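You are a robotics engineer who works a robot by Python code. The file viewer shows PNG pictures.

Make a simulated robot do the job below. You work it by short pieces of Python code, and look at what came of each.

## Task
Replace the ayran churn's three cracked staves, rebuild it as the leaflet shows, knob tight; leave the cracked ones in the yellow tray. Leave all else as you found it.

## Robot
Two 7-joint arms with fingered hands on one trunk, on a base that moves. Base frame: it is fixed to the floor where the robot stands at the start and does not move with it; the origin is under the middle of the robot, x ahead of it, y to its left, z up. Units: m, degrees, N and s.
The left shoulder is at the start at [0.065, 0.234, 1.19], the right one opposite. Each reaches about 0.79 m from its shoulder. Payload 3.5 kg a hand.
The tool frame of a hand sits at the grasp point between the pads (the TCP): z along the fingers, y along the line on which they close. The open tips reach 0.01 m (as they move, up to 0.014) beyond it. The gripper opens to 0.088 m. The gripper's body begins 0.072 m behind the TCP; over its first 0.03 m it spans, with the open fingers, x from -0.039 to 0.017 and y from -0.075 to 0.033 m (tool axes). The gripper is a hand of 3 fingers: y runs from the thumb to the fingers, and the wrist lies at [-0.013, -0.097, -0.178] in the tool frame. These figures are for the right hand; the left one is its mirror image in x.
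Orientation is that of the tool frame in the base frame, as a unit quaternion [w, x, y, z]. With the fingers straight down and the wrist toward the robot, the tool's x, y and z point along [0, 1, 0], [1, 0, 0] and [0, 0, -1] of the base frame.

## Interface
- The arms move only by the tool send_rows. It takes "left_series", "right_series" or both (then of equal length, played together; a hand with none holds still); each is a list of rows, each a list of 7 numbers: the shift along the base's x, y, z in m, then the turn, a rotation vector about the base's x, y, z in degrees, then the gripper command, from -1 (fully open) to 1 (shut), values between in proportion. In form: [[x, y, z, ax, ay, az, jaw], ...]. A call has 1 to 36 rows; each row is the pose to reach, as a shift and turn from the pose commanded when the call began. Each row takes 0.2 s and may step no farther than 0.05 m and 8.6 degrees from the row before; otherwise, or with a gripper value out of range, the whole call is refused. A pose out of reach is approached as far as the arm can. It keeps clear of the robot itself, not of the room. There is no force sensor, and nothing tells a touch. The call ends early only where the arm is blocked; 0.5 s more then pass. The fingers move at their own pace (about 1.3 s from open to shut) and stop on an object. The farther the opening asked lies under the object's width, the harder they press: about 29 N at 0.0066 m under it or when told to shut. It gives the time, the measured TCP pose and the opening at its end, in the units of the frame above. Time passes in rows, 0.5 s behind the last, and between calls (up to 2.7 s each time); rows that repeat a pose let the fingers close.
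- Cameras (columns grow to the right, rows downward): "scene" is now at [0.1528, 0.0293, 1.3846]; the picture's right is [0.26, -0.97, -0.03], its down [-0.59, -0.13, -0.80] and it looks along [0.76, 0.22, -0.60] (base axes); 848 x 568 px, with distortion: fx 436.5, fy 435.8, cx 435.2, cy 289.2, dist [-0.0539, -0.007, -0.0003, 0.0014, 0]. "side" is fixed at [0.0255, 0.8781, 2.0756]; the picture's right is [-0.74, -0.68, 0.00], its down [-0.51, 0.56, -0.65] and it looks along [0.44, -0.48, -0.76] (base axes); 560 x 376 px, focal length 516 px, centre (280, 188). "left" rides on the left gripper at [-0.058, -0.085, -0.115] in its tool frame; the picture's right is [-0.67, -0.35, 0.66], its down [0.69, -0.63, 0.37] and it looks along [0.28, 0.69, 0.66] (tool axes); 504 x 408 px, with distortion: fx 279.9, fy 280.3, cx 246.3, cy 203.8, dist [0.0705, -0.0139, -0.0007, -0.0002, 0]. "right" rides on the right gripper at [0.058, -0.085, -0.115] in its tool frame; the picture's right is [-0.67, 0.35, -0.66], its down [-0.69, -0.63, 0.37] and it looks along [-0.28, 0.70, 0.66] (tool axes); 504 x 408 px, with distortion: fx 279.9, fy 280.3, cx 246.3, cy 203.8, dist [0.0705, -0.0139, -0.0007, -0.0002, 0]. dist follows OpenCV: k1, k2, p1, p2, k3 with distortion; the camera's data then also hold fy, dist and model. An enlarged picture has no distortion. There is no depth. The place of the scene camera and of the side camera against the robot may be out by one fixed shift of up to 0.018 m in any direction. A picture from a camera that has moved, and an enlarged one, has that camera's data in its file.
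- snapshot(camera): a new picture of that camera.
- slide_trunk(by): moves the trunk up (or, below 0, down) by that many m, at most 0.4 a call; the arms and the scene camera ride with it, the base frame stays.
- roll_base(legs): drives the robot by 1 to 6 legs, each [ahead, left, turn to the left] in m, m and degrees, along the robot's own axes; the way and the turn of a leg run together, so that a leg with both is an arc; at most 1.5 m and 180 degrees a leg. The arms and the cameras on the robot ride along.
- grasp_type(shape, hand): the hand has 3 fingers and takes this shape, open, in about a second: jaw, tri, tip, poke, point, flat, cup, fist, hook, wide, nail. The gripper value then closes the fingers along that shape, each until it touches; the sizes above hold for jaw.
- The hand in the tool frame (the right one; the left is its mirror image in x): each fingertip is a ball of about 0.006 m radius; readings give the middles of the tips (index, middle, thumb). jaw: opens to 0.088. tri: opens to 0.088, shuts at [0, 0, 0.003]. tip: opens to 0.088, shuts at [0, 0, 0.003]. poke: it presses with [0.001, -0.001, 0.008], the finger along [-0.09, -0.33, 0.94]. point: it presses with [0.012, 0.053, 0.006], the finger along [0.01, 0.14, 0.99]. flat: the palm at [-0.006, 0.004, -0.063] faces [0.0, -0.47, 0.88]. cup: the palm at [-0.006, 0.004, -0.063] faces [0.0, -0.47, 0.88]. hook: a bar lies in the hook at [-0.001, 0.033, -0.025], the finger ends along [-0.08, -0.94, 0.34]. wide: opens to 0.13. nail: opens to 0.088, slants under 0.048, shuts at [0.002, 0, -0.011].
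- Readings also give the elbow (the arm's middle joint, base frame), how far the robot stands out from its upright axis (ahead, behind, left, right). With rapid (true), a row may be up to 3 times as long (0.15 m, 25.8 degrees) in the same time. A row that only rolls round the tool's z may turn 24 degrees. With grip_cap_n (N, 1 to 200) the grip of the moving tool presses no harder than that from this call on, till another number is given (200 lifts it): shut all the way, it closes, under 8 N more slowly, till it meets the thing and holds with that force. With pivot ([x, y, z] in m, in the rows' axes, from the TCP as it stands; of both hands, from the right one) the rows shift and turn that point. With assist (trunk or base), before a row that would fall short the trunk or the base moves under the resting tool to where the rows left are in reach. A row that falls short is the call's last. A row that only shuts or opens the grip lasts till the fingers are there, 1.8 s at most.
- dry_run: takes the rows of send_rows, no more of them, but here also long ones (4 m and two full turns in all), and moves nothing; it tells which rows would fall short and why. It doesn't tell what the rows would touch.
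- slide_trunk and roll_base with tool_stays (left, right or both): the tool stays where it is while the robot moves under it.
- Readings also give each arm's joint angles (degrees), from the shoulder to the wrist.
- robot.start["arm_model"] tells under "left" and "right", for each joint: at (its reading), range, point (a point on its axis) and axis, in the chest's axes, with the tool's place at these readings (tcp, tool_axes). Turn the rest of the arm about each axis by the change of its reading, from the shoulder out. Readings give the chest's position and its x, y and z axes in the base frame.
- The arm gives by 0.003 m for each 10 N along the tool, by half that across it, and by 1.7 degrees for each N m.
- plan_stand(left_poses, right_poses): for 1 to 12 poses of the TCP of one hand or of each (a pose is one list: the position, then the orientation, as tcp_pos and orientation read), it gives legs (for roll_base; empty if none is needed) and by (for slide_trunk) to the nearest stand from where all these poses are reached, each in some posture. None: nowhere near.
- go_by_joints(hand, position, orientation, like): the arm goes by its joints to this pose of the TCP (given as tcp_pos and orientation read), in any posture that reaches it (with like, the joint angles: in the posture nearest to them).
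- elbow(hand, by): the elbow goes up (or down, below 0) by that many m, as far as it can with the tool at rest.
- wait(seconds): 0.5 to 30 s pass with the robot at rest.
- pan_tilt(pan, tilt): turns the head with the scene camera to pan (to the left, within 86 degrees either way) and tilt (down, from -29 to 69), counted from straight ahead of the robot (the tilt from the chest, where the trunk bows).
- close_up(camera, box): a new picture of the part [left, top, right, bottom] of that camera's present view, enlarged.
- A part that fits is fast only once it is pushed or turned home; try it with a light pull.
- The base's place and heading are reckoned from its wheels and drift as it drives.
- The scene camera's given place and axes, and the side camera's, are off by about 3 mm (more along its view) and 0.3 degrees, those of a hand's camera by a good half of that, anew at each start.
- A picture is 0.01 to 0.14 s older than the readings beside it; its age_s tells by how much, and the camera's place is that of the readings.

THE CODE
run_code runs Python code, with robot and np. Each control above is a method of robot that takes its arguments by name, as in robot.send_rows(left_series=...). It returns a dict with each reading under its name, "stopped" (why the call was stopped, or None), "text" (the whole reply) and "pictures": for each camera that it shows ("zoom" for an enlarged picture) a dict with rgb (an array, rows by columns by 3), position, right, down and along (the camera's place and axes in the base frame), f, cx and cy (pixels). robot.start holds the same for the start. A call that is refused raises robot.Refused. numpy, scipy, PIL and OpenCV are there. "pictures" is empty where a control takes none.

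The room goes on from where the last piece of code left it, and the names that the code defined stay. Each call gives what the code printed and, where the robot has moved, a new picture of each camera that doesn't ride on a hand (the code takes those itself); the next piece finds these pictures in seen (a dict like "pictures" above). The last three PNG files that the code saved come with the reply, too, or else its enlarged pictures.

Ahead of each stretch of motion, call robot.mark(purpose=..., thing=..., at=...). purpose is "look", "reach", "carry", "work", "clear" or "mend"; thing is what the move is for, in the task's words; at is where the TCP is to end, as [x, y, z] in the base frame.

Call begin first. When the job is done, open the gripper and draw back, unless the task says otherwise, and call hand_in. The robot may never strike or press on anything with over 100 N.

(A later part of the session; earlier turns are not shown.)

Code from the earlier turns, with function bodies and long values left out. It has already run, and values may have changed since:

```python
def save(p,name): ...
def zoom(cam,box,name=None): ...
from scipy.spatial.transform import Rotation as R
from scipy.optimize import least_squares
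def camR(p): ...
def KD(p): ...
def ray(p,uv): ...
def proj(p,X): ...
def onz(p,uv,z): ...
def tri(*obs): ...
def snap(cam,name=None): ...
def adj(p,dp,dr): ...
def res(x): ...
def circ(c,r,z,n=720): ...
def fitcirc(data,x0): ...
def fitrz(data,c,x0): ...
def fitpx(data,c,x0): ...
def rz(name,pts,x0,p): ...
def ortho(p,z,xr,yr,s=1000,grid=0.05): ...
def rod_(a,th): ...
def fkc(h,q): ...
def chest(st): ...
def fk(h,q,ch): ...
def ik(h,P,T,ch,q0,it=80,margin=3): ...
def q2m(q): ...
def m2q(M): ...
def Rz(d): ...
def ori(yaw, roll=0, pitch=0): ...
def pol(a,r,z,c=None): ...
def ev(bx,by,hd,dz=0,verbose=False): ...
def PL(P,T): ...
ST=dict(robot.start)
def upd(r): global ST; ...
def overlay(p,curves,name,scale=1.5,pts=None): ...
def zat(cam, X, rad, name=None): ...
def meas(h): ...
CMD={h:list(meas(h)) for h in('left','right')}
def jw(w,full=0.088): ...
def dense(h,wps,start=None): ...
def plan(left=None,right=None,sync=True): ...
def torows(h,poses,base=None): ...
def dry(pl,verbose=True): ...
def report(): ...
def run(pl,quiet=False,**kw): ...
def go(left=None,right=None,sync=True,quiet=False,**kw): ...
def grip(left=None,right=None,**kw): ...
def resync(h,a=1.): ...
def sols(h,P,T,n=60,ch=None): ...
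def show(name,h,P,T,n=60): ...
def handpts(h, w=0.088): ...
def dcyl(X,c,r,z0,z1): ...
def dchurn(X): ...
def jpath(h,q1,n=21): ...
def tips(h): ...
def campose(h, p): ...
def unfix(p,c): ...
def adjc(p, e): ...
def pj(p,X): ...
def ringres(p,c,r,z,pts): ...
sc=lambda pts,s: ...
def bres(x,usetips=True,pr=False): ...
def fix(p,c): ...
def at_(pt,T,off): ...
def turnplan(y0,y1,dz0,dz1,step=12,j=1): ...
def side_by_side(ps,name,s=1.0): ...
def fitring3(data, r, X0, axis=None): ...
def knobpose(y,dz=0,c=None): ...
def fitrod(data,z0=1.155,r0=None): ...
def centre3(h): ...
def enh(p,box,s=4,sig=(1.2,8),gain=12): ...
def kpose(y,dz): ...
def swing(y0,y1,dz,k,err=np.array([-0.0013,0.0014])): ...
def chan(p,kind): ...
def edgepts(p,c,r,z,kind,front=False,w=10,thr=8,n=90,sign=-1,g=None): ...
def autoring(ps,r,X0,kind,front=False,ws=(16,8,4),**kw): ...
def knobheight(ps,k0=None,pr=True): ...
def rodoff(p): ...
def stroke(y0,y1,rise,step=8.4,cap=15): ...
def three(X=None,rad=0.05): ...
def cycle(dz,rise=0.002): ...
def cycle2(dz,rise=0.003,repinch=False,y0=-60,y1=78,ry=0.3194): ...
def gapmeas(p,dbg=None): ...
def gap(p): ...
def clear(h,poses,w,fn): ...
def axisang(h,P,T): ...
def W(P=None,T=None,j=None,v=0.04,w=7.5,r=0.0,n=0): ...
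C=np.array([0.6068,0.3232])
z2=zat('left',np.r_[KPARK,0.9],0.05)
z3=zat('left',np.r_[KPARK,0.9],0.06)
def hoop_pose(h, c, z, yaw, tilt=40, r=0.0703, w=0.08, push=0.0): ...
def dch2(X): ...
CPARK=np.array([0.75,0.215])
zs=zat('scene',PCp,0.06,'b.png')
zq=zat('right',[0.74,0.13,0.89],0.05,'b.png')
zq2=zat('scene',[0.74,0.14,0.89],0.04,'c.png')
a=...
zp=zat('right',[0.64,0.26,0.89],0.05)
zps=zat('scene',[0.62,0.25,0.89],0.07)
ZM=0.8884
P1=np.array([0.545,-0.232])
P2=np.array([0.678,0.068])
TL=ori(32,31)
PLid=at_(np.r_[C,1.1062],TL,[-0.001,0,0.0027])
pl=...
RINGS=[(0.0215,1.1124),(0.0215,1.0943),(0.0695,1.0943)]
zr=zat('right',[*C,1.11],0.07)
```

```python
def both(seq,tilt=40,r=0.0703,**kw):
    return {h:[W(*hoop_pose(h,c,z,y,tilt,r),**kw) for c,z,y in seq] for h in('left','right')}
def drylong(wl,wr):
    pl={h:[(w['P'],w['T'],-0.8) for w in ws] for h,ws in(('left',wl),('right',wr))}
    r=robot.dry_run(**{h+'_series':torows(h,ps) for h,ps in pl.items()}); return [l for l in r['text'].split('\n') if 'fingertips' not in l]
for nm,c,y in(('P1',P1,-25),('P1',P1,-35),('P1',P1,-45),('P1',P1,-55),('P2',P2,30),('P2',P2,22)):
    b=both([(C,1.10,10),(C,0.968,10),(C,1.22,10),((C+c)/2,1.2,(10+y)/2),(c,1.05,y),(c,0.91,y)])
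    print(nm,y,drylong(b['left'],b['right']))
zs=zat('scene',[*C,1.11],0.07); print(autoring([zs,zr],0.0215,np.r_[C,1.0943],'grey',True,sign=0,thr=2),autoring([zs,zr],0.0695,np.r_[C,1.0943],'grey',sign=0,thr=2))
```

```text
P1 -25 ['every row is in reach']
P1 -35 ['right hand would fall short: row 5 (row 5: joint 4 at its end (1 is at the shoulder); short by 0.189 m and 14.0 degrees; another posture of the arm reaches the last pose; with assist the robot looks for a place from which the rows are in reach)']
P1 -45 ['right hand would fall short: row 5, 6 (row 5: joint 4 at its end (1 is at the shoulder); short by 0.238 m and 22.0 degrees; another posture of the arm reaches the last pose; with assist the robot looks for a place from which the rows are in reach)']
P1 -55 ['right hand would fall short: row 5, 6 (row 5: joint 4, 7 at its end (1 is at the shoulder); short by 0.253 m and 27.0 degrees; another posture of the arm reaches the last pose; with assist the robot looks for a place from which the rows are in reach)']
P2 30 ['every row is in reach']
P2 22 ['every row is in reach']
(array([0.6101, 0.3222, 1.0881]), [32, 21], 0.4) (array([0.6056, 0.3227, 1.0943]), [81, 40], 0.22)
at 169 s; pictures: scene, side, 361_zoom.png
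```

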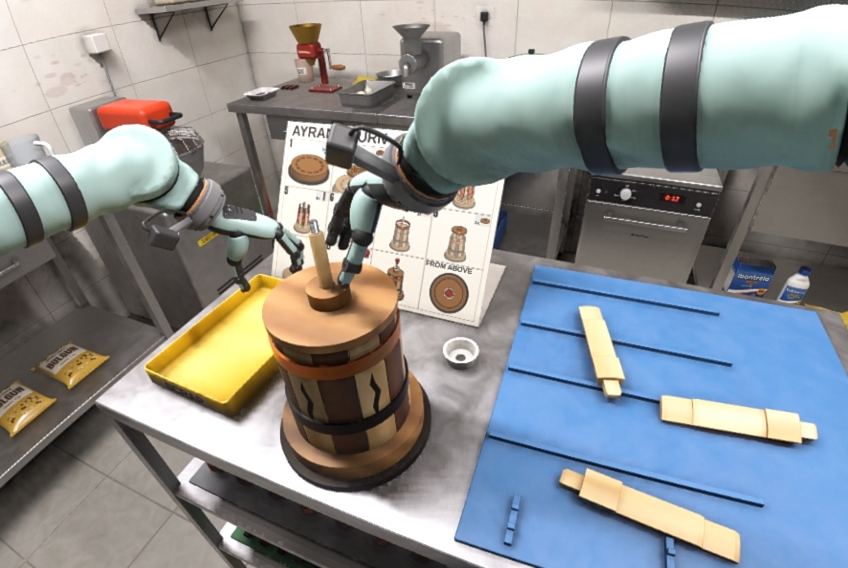

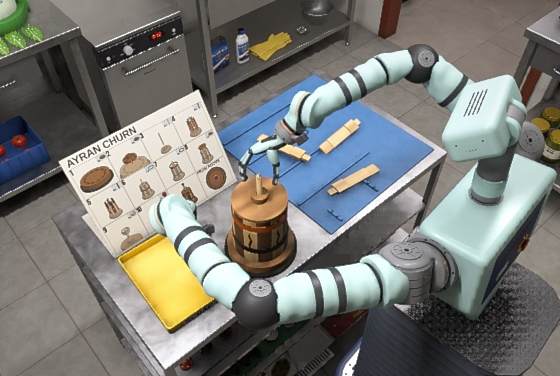

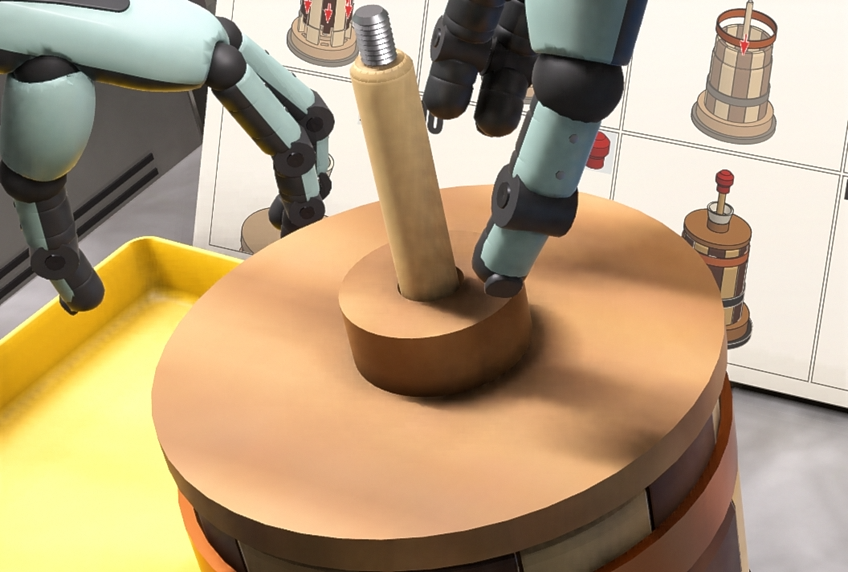

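```python
PLid=at_(np.r_[0.6058,0.3228,1.1062],TL,[-0.001,0,0.0027])-[0.0003,0.0003,0.0005]
go(right=[W(PLid,TL,jw(0.057),v=.012)],quiet=True)
zr0=zat('right',[*C,1.11],0.05)
grip(right=1,grip_cap_n=14); print(ST['right_fingertips'])
robot.mark(purpose='carry',thing='lid',at=[0.607,0.322,1.22])
go(right=[W(CMD['right'][0]+[0,0,0.02],v=.006)]); print(ST['right_fingertips'])
zr=zat('right',[*C,1.13],0.07,'a.png'); zs=zat('scene',[*C,1.11],0.09,'b.png'); zl=zat('left',[*C,1.1],0.1,'c.png')
```

```text
left P [0.6991 0.4701 1.0293] err mm [-0.9  0.1 -0.7] deg [ 0.4  0.  -0.2] w 0.0567 q [80.6, 84.8, -75.4, 79.3, 141.7, -64.7, -24.0] elb [0.3519, 0.5772, 1.2324]
right P [0.6061 0.3214 1.1103] err mm [ 0.3 -0.6  1.8] deg [-0.1  0.1 -0.1] w 0.0377 q [127.4, 17.6, -102.5, 74.8, 127.5, -29.0, 63.2] elb [0.4629, -0.0706, 1.3303]
[[0.0055, 0.0238, 0.0042], [-0.009, 0.024, 0.0031], [0.0006, -0.0272, 0.0033]]
left P [0.6991 0.4701 1.0294] err mm [-0.9  0.1 -0.6] deg [ 0.4  0.  -0.2] w 0.0567 q [80.6, 84.8, -75.4, 79.3, 141.7, -64.7, -24.0] elb [0.3519, 0.5772, 1.2324]
right P [0.6054 0.3212 1.1292] err mm [-0.4 -0.8  0.7] deg [-0.2  0.   0.1] w 0.0359 q [128.2, 18.7, -100.5, 74.2, 129.3, -32.2, 63.0] elb [0.4595, -0.0775, 1.3375]
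[[0.0051, 0.023, 0.0029], [-0.0096, 0.0232, 0.0027], [-0.0004, -0.0264, 0.0019]]
Traceback (most recent call last):
  File "code69", line 8, in <module>
    zr=zat('right',[*C,1.13],0.07,'a.png'); zs=zat('scene',[*C,1.11],0.09,'b.png'); zl=zat('left',[*C,1.1],0.1,'c.png')
                                                                                       ~~~^^^^^^^^^^^^^^^^^^^^^^^^^^^^^
  File "code17", line 16, in zat
    z=fix(zoom(cam,box),cam)
          ~~~~^^^^^^^^^
  File "code2", line 3, in zoom
    r=robot.close_up(camera=cam,box=[int(v) for v in box]); p=r['pictures']['zoom']
Refused: -127 is not a number from 0 to 408
at 173 s; pictures: scene, side, a.png, b.png
```

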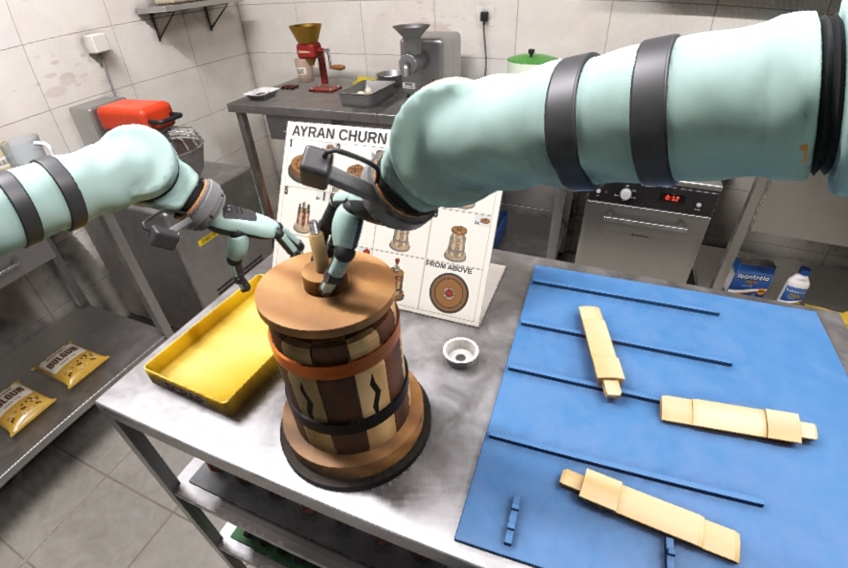

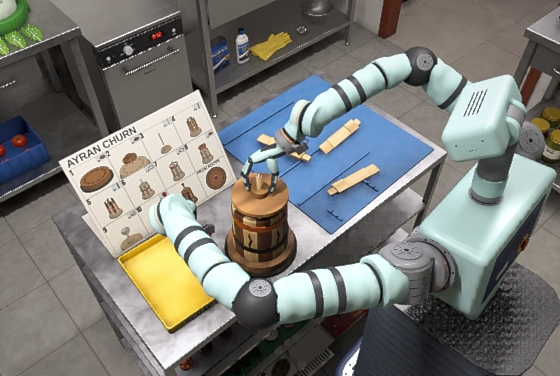

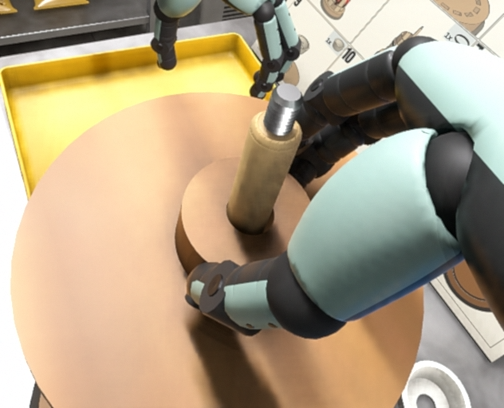

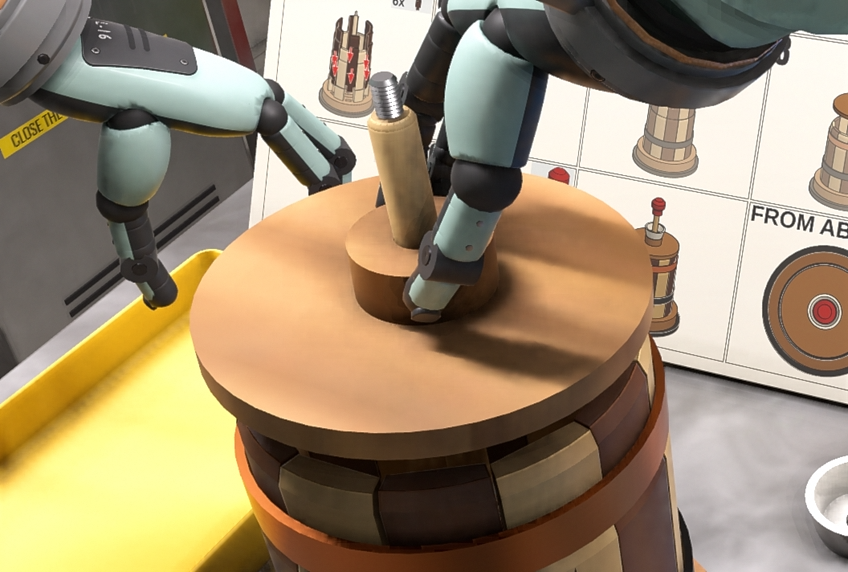

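```python
def zat(cam,X,rad,name=None):
    p=fix(snap(cam),cam); uv=proj(p,X)[0]; d=np.linalg.norm(np.array(X)-p['position']); w=p['f']*rad/d
    H,W_=np.asarray(p['rgb']).shape[:2]
    box=[max(0,uv[0]-w*W_/H),max(0,uv[1]-w),min(W_,uv[0]+w*W_/H),min(H,uv[1]+w)]
    ok=box[2]-box[0]>15 and box[3]-box[1]>15 and (np.array(X)-p['position'])@p['along']>0
    z=fix(zoom(cam,box),cam) if ok else p
    if name: save(z,name)
    return z
go(right=[W(CMD['right'][0]+[0,0,0.115],v=.018)]); print(ST['right_fingertips'])
zs=zat('scene',[*C,1.2],0.085,'b.png'); zr=zat('right',[*C,1.22],0.085,'a.png'); zs2=zat('scene',[*C,1.07],0.085,'c.png')
```

```text
left P [0.6993 0.4701 1.0293] err mm [-0.7  0.1 -0.7] deg [ 0.4  0.  -0.2] w 0.0567 q [80.5, 84.7, -75.5, 79.2, 141.6, -64.6, -24.1] elb [0.3526, 0.5802, 1.2309]
right P [0.6052 0.3226 1.2429] err mm [-0.6  0.6 -0.6] deg [-0.1 -0.  -0.1] w 0.0359 q [131.7, 19.6, -88.2, 61.8, 139.6, -53.6, 61.9] elb [0.4467, -0.0749, 1.3601]
[[0.0051, 0.023, 0.0029], [-0.0087, 0.0232, 0.0028], [-0.0004, -0.0264, 0.0019]]
at 174 s; pictures: scene, side, b.png, a.png, c.png
```

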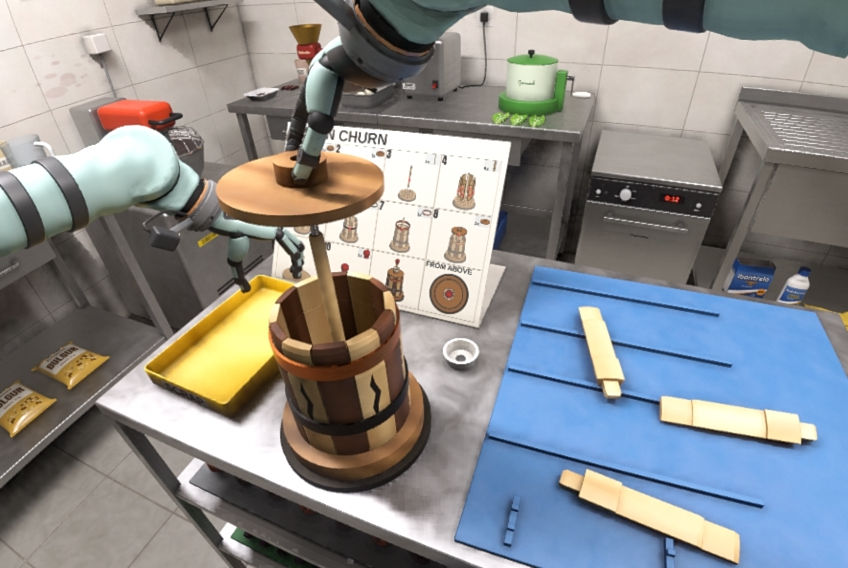

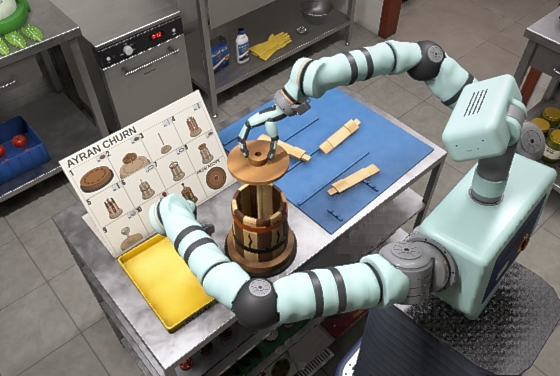

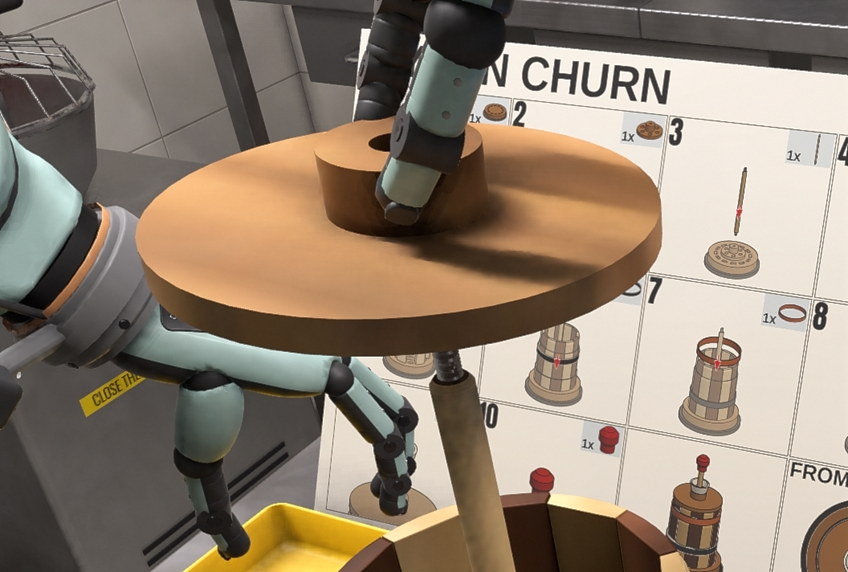

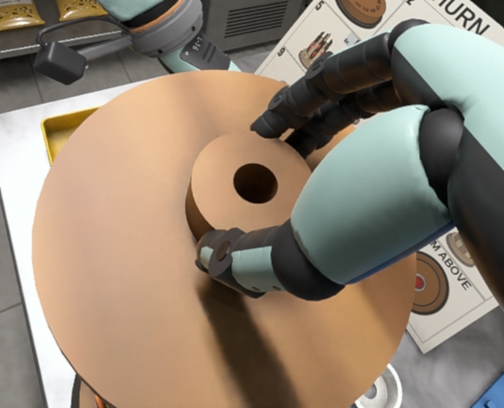

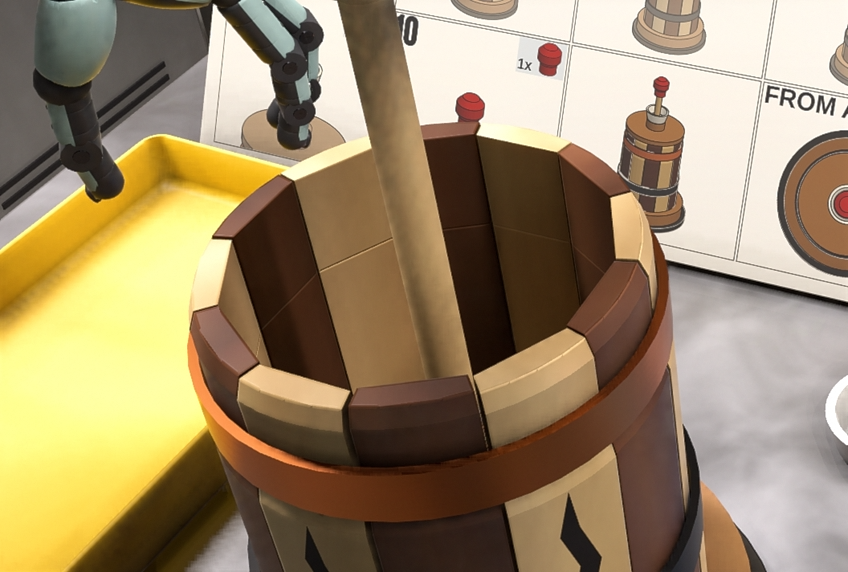

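```python
def ring3(x,r,n=181):
    t=np.linspace(0,2*np.pi,n); M=R.from_rotvec([x[3],x[4],0]).as_matrix()
    return np.c_[r*np.cos(t),r*np.sin(t),0*t]@M.T+x[:3]
def polyres(uv,pts):
    a=uv[:-1]; d=uv[1:]-a; L=(d*d).sum(1)
    q=np.array(pts,float)[:,None,:]-a; t=np.clip((q*d).sum(2)/L,0,1); e=q-t[...,None]*d; k=(e*e).sum(2).argmin(1); i=np.arange(len(pts))
    return (q[i,k,0]*d[k,1]-q[i,k,1]*d[k,0])/np.sqrt(L[k])
def fittilt(data,r,X0):
    f=lambda x:np.concatenate([polyres(pj(p,ring3(x,r)),pts)*np.linalg.norm(p['position']-X0)/p['f']*1000 for p,pts in data])
    s=least_squares(f,np.r_[X0,0,0],loss='soft_l1',f_scale=.5,x_scale=[.001]*3+[.01]*2); return s.x[:3],np.degrees(s.x[3:]),np.round(s.fun,1)
lx=fittilt([(zs,[(136,235),(170,187),(250,150),(315,133),(500,126),(590,143),(660,195),(620,262),(500,305),(380,320),(250,310),(170,283)]),(zr,[(32,250),(55,160),(120,92),(210,69),(50,350),(90,405),(415,290),(390,365)])],0.0695,np.r_[C,1.227]); print(lx); P,T=meas('right'); print(lx[0]-P)
for uv in[(244,378),(351,392),(474,376),(568,330),(641,262),(628,192),(570,143),(479,123),(283,174),(213,236),(192,312)]:
    X=onz(zs2,uv,1.084); print(uv,round(np.degrees(np.arctan2(X[1]-C[1],X[0]-C[0]))%360,1),round(np.hypot(*(X[:2]-C)),4))
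print('inner',[ (round(np.degrees(np.arctan2(X[1]-C[1],X[0]-C[0]))%360,1),round(np.hypot(*(X[:2]-C)),4)) for X in [onz(zs2,uv,1.084) for uv in[(259,364),(352,390),(470,376),(567,327),(614,261),(611,196),(559,156),(477,136),(295,181),(233,238),(217,306)]]])
```

```text
(array([0.6004, 0.3217, 1.2299]), array([3.0372, 2.5402]), array([ 1.3,  0.8,  0.3, -0.2, -0.1, -0.2,  0.4,  0.1,  0.2, -0.1,  0.2,  0.5,  2.4,  1.2, -0.8, -1. , -0.6, -1.8,  0.9,  1.4]))
[-0.0048 -0.0009 -0.013 ]
(244, 378) 158.7 0.0645
(351, 392) 186.8 0.0585
(474, 376) 218.7 0.0576
(568, 330) 247.3 0.0582
(641, 262) 278.4 0.0642
(628, 192) 309.1 0.0627
(570, 143) 339.7 0.0633
(479, 123) 9.8 0.064
(283, 174) 68.3 0.0639
(213, 236) 97.7 0.0647
(192, 312) 127.8 0.0653
inner [(np.float64(157.7), np.float64(0.0587)), (np.float64(186.8), np.float64(0.0578)), (np.float64(217.7), np.float64(0.0572)), (np.float64(248.0), np.float64(0.0571)), (np.float64(278.1), np.float64(0.0563)), (np.float64(309.5), np.float64(0.0574)), (np.float64(337.9), np.float64(0.0562)), (np.float64(8.7), np.float64(0.0568)), (np.float64(68.4), np.float64(0.0579)), (np.float64(98.0), np.float64(0.0584)), (np.float64(128.1), np.float64(0.0586))]
at 174 s; pictures: none, as the robot has not moved
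```

```python
P1=np.array([0.552,-0.237])
Tlev=R.from_rotvec(np.radians([-2.5,-2.0,0])).as_matrix()@CMD['right'][1]; lid_tool=(lx[0]-meas('right')[0])@meas('right')[1]
TL2=Rz(-32)@Tlev; PL2=at_(np.r_[P1,ZM+0.0103],TL2,lid_tool); print(PL2)
robot.mark(purpose='carry',thing='lid',at=[float(v) for v in PL2])
pl=plan(right=[W([0.62,0.16,1.235],Rz(-8)@Tlev,r=.08),W([0.58,-0.2,1.06],TL2,r=.08),W(PL2+[0,0,0.05],r=.02),W(PL2+[0,0,0.012],v=.015)]); dry(pl); run(pl)
zr=zat('right',CMD['right'][0],0.1,'a.png'); zd=zat('side',np.r_[P1,0.9],0.12,'b.png'); print(ST['right_fingertips'])
```

```text
[ 0.5565 -0.238   0.9118]
dry 20 rows: every row is in reach
right fingertips at the last pose, as now bent (base frame): [[0.579, -0.232, 0.924], [0.58, -0.245, 0.917], [0.531, -0.237, 0.922]]
left P [0.6993 0.4693 1.03  ] err mm [-0.7 -0.7  0. ] deg [ 0.4  0.  -0.2] w 0.0567 q [80.2, 84.5, -75.5, 78.7, 141.9, -64.7, -24.5] elb [0.3524, 0.576, 1.2329]
right P [ 0.5564 -0.2379  0.9236] err mm [-0.1  0.1 -0.2] deg [0.1 0.4 0.1] w 0.0358 q [90.7, 102.6, -118.4, 123.8, 56.0, -8.4, 77.3] elb [0.2618, -0.4433, 1.2608]
[[0.0042, 0.0232, 0.0028], [-0.0087, 0.0232, 0.0028], [-0.0004, -0.0264, 0.0019]]
at 179 s; pictures: scene, side, a.png, b.png
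```

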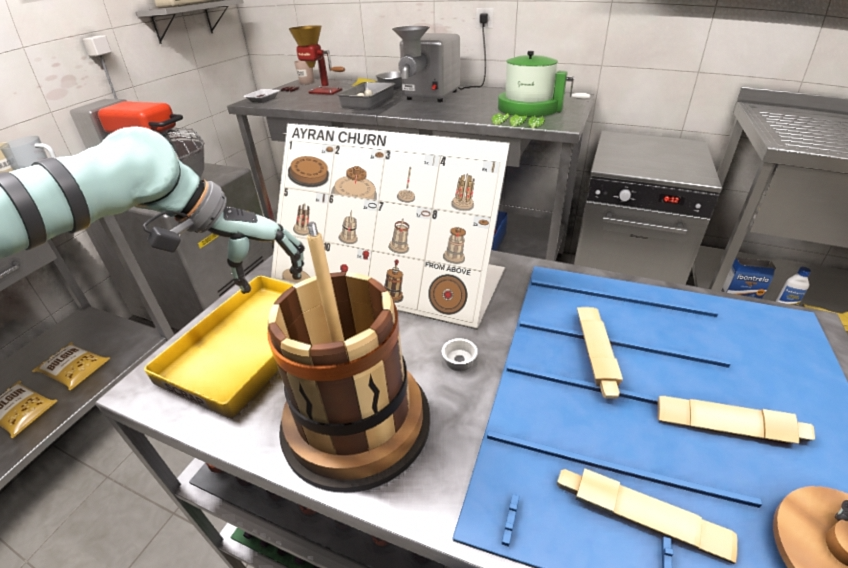

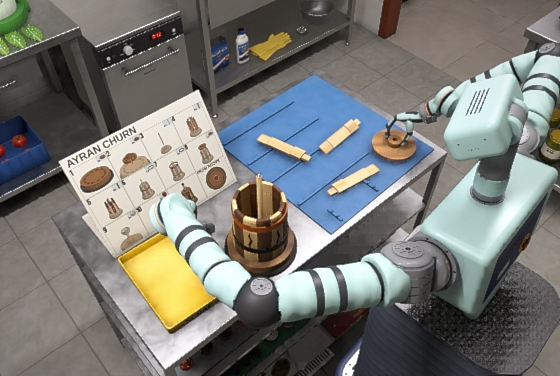

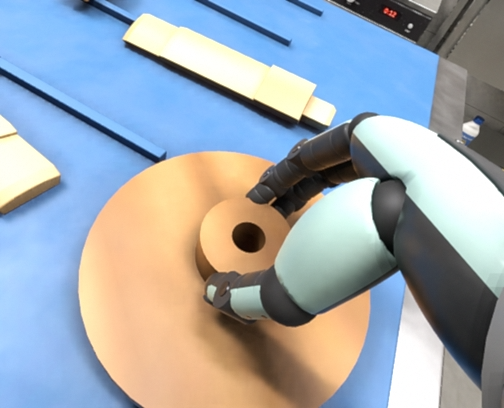

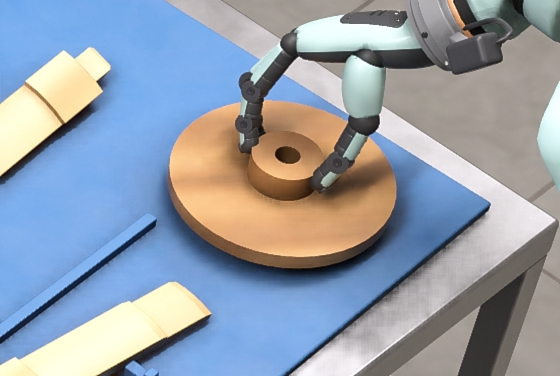

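```python
zs0=zat('scene',np.r_[P1,0.9],0.09)
go(right=[W(PL2+[0,0,0.0005],v=.004)]); print(ST['right_fingertips'])
zr=zat('right',CMD['right'][0],0.1); zs=zat('scene',np.r_[P1,0.9],0.09); side_by_side([zs0,zs],'a.png',0.9); zd=zat('side',np.r_[P1,0.9],0.09,'b.png')
print(autoring([zr,zs],0.0695,np.r_[P1,0.9],'grey',sign=0,thr=3))
```

```text
left P [0.6989 0.4696 1.03  ] err mm [-1.1 -0.4  0. ] deg [ 0.3 -0.1 -0.2] w 0.0567 q [80.2, 84.2, -75.5, 78.4, 141.9, -64.7, -24.6] elb [0.3531, 0.5769, 1.231]
right P [ 0.5562 -0.2379  0.9184] err mm [-0.3  0.1  6.1] deg [-0.  -0.4 -0.1] w 0.0371 q [83.3, 102.0, -111.6, 123.2, 47.5, -7.9, 84.8] elb [0.2633, -0.4429, 1.2492]
[[0.0042, 0.0232, 0.0028], [-0.009, 0.0227, 0.0012], [-0.0004, -0.0264, 0.0019]]
(array([ 0.5558, -0.2361,  0.9076]), [61, 27], 0.16)
at 180 s; pictures: scene, side, a.png, b.png
```

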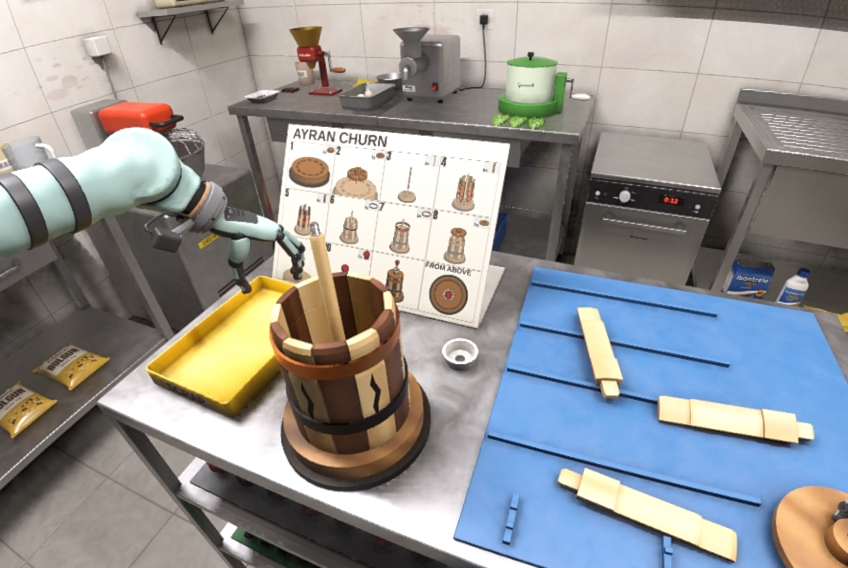

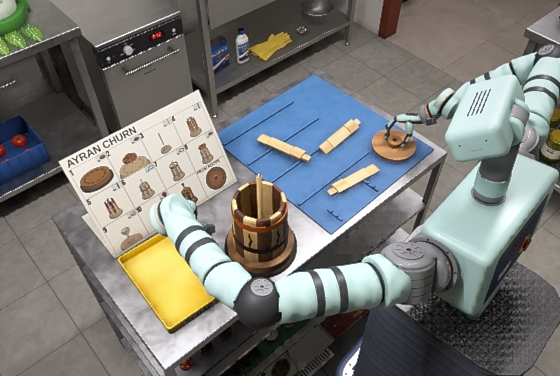

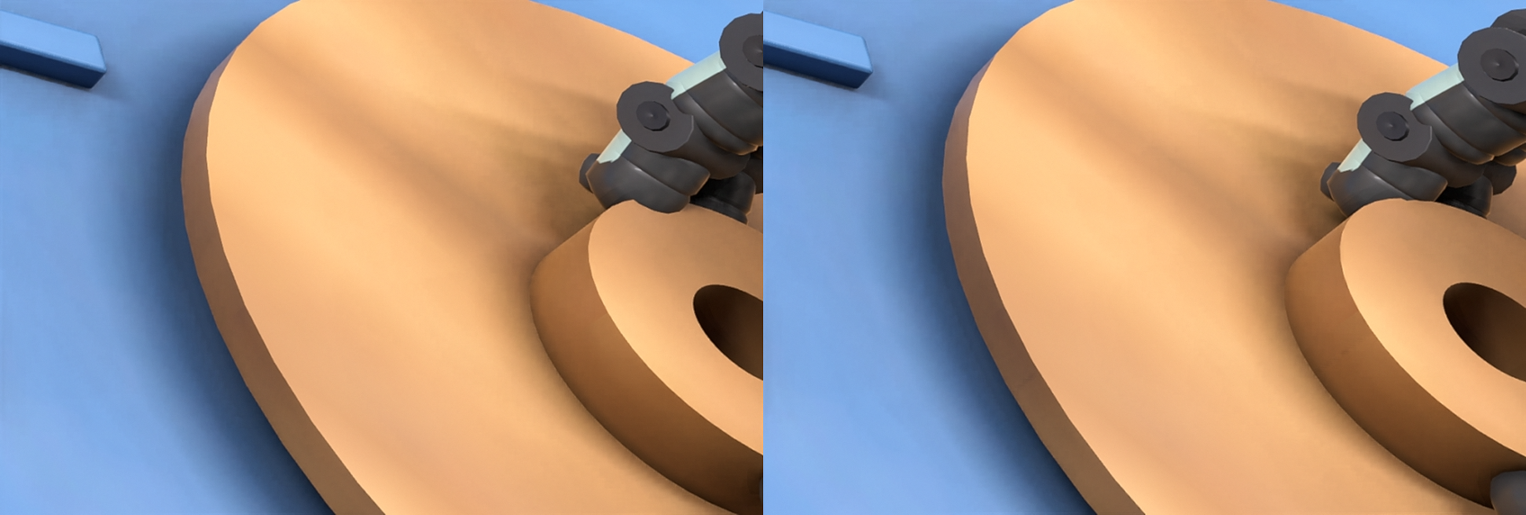

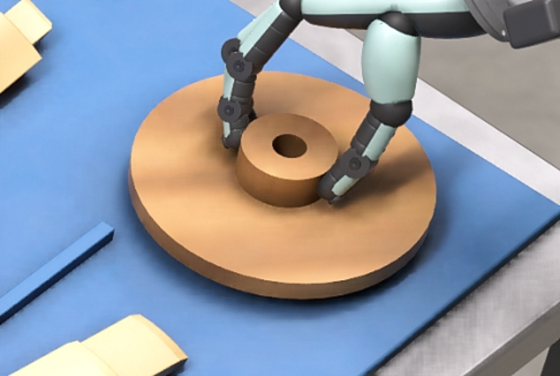

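```python
LIDP=np.array([0.5558,-0.2361]); LIDZ=0.9078; LID_AT=(CMD['right'][0].copy(),CMD['right'][1].copy())
robot.mark(purpose='clear',thing='lid',at=[0.556,-0.26,0.97])
go(right=[W(CMD['right'][0]+[0,0,0.009],v=.009),W(j=jw(0.06),n=3)],quiet=True)
C=np.array([0.6062,0.3237]); HY=10; ZH=1.056
def hp(h,c,z,yaw,push=0.,r=0.0703,tilt=40): return hoop_pose(h,np.array(c),z,yaw,tilt,r,0.08,push)
robot.mark(purpose='reach',thing='copper hoop',at=[0.606,0.324,1.056])
J80=jw(0.08)
pl=plan(left=[W(*hp('left',C,ZH+0.04,HY,-0.06),J80,r=.03),W(*hp('left',C,ZH+0.008,HY,-0.018),v=.02)],
        right=[W(CMD['right'][0]+[0,-0.02,0.07],v=.03,r=.03),W(*hp('right',(0.6,0.12),1.08,5,0),J80,r=.08),W(*hp('right',C,ZH+0.03,HY,-0.06),r=.03),W(*hp('right',C,ZH+0.008,HY,-0.018),v=.02)],sync=False)
dry(pl); print([min(clear(h,[q],0.08,dch2) for q in pl[h]) for h in pl])
run(pl)
RINGS=[(0.0703,1.065),(0.0703,1.047),(0.0575,1.084),(0.0745,0.976),(0.0745,0.9595)]
def look3(X,rad,rings,c=None,names=('a.png','b.png','c.png'),scale=(1.3,1.8,1.8)):
    c=C if c is None else c; out=[]
    for cam,nm,s in zip(('scene','right','left'),names,scale):
        z=zat(cam,X,rad); out.append(z); overlay(z,[circ(c,r,zz,400) for r,zz in rings],nm,s,np.r_[tips('left'),tips('right')])
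    return out
ps=look3(np.r_[C,1.055],0.09,RINGS)
```

```text
dry 17 rows: every row is in reach
left fingertips at the last pose, as now bent (base frame): [[0.626, 0.405, 1.065], [0.624, 0.418, 1.055], [0.558, 0.396, 1.063]]
right fingertips at the last pose, as now bent (base frame): [[0.655, 0.253, 1.064], [0.656, 0.242, 1.055], [0.584, 0.24, 1.063]]
[0.018, 0.018]
left P [0.5925 0.4053 1.0636] err mm [ 0.5  0.3 -0.7] deg [ 0.   0.2 -0.5] w 0.0803 q [71.0, 112.7, -74.8, 123.6, 111.8, -24.7, 57.1] elb [0.2152, 0.6016, 1.2794]
right P [0.622  0.2414 1.0647] err mm [ 1.4 -1.   0.4] deg [ 0.1 -0.  -0. ] w 0.0804 q [110.6, 31.8, -92.3, 99.3, 67.3, -45.0, 135.7] elb [0.4935, -0.166, 1.2771]
at 187 s; pictures: scene, side, a.png, b.png, c.png
```

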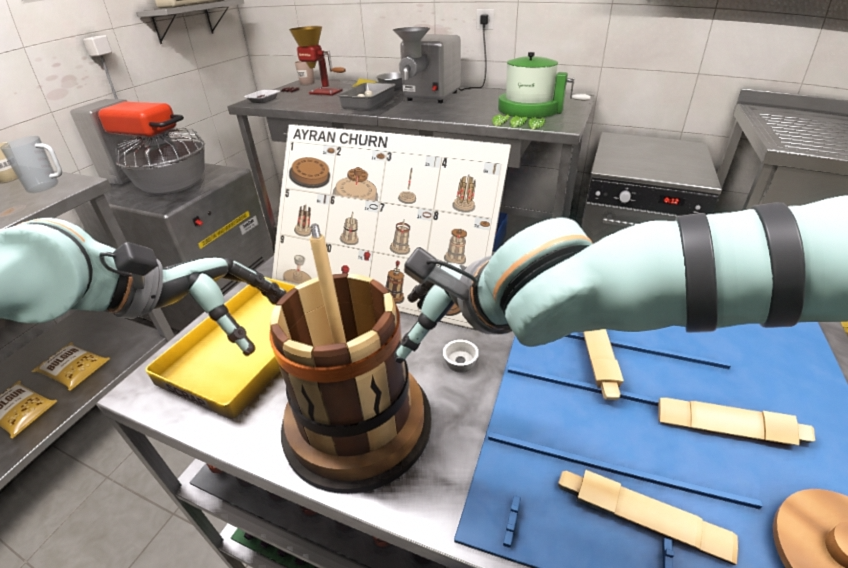

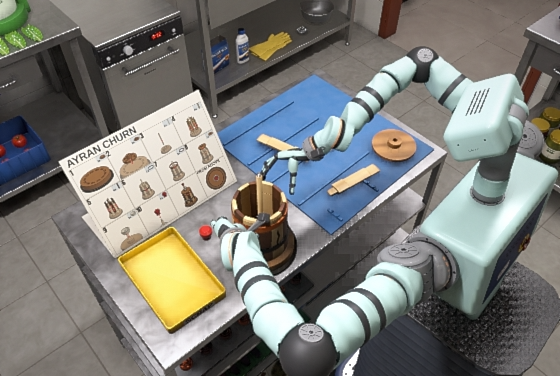

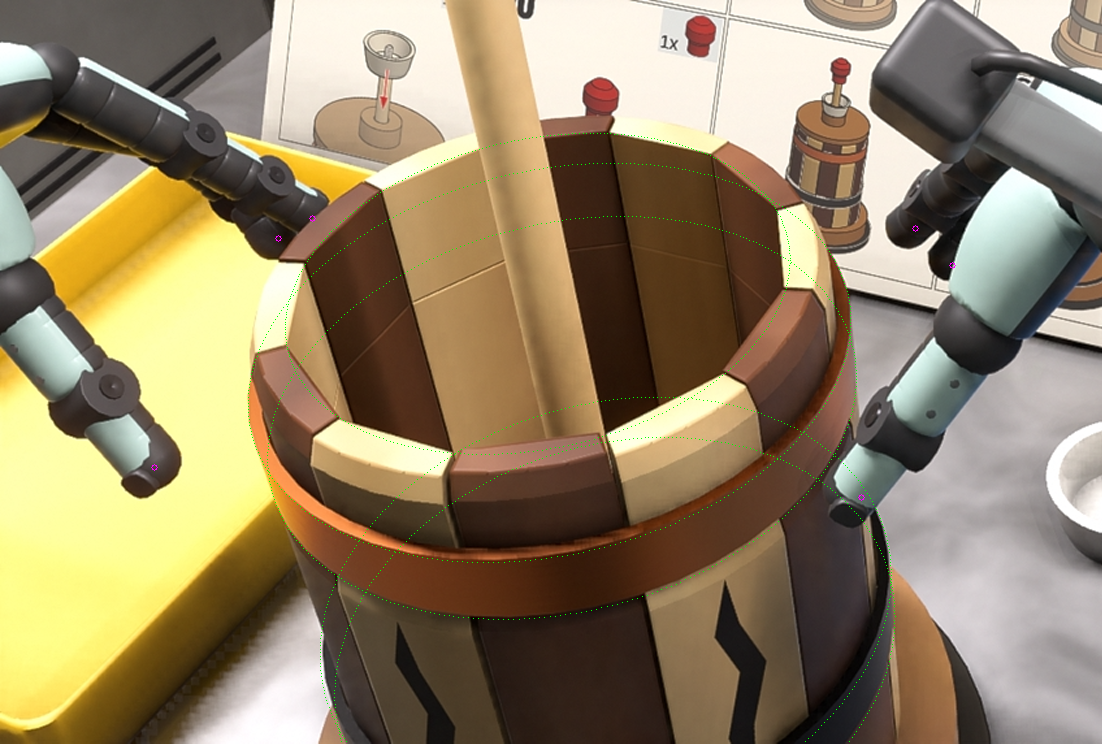

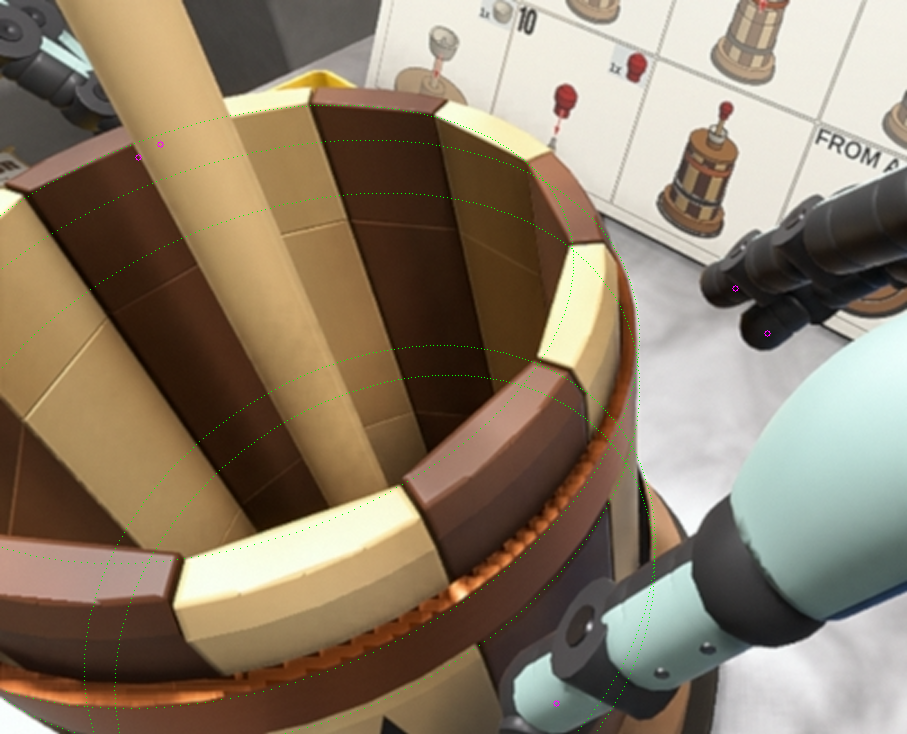

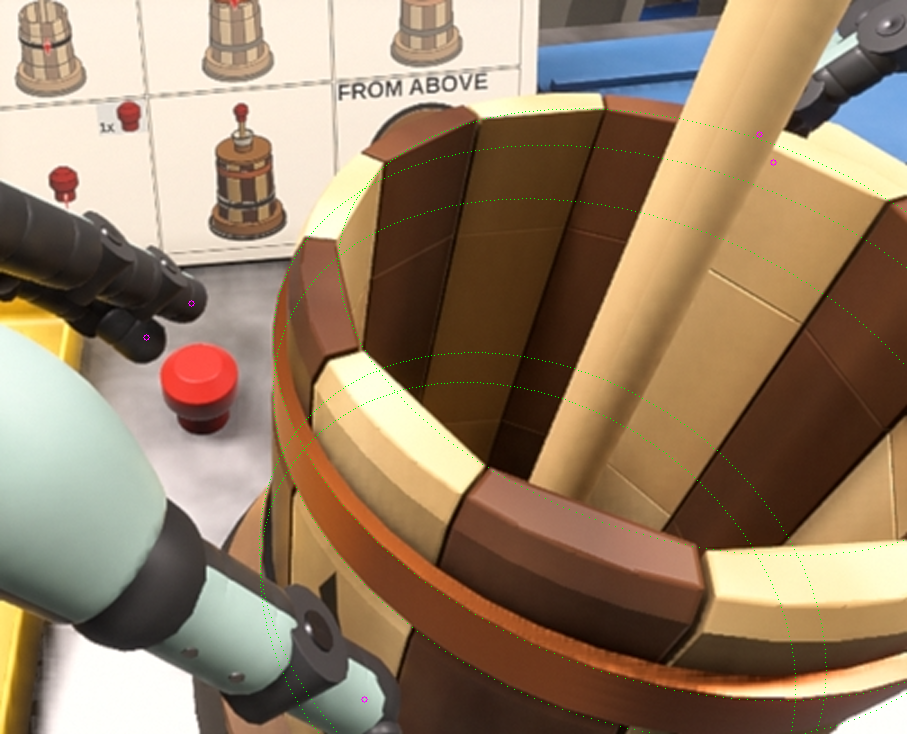

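```python
def hmove(seq,r=0.0703,tilt=40):
    # seq: (centre, z, yaw, push, v[, corner]); both hands move as one
    return {h:[W(*hp(h,s[0],s[1],s[2],s[3],r,tilt),v=s[4],w=4,r=(s[5] if len(s)>5 else 0)) for s in seq] for h in('left','right')}
go(**hmove([(C,ZH,HY,-0.004,.008),(C,ZH,HY,0.0045,.003)])); print(ST['left_fingertips'],ST['right_fingertips'])
robot.mark(purpose='work',thing='copper hoop (slide it up)',at=[0.606,0.324,1.07])
go(**hmove([(C,ZH+0.012,HY,0.0045,.003)])); print(ST['left_fingertips'],ST['right_fingertips'])
ps=look3(np.r_[C,1.06],0.09,RINGS)
```

```text
left P [0.5954 0.3836 1.0565] err mm [-0.5  0.8  0.2] deg [ 0.2  0.2 -0.5] w 0.0798 q [70.3, 109.8, -73.5, 126.0, 98.2, -25.0, 71.6] elb [0.228, 0.6045, 1.2742]
right P [0.6174 0.2627 1.0573] err mm [ 0.7 -1.9  1. ] deg [ 0.1  0.1 -0.2] w 0.0799 q [110.2, 27.6, -91.8, 96.7, 66.4, -46.6, 137.7] elb [0.4965, -0.1445, 1.2731]
[[-0.0034, 0.0471, 0.0027], [0.0088, 0.0463, 0.003], [0.0012, -0.0469, 0.0014]] [[0.0043, 0.0474, 0.003], [-0.0086, 0.0449, 0.0046], [-0.0015, -0.0481, 0.0027]]
left P [0.595  0.3853 1.0672] err mm [-0.9  2.5 -1.1] deg [ 0.2  0.2 -0.5] w 0.0799 q [71.2, 110.4, -72.5, 125.8, 101.6, -26.9, 70.2] elb [0.2268, 0.6041, 1.2755]
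right P [0.618  0.2643 1.0672] err mm [ 1.3 -0.3 -1.1] deg [-0.  -0.  -0.2] w 0.0804 q [111.5, 28.1, -91.4, 96.6, 68.6, -46.7, 136.5] elb [0.4958, -0.1477, 1.2775]
[[-0.0034, 0.0471, 0.0027], [0.0099, 0.0442, 0.0029], [0.0024, -0.047, 0.0023]] [[0.0038, 0.0458, 0.0026], [-0.0093, 0.0445, 0.0041], [-0.0015, -0.0459, 0.0032]]
at 190 s; pictures: scene, side, a.png, b.png, c.png
```

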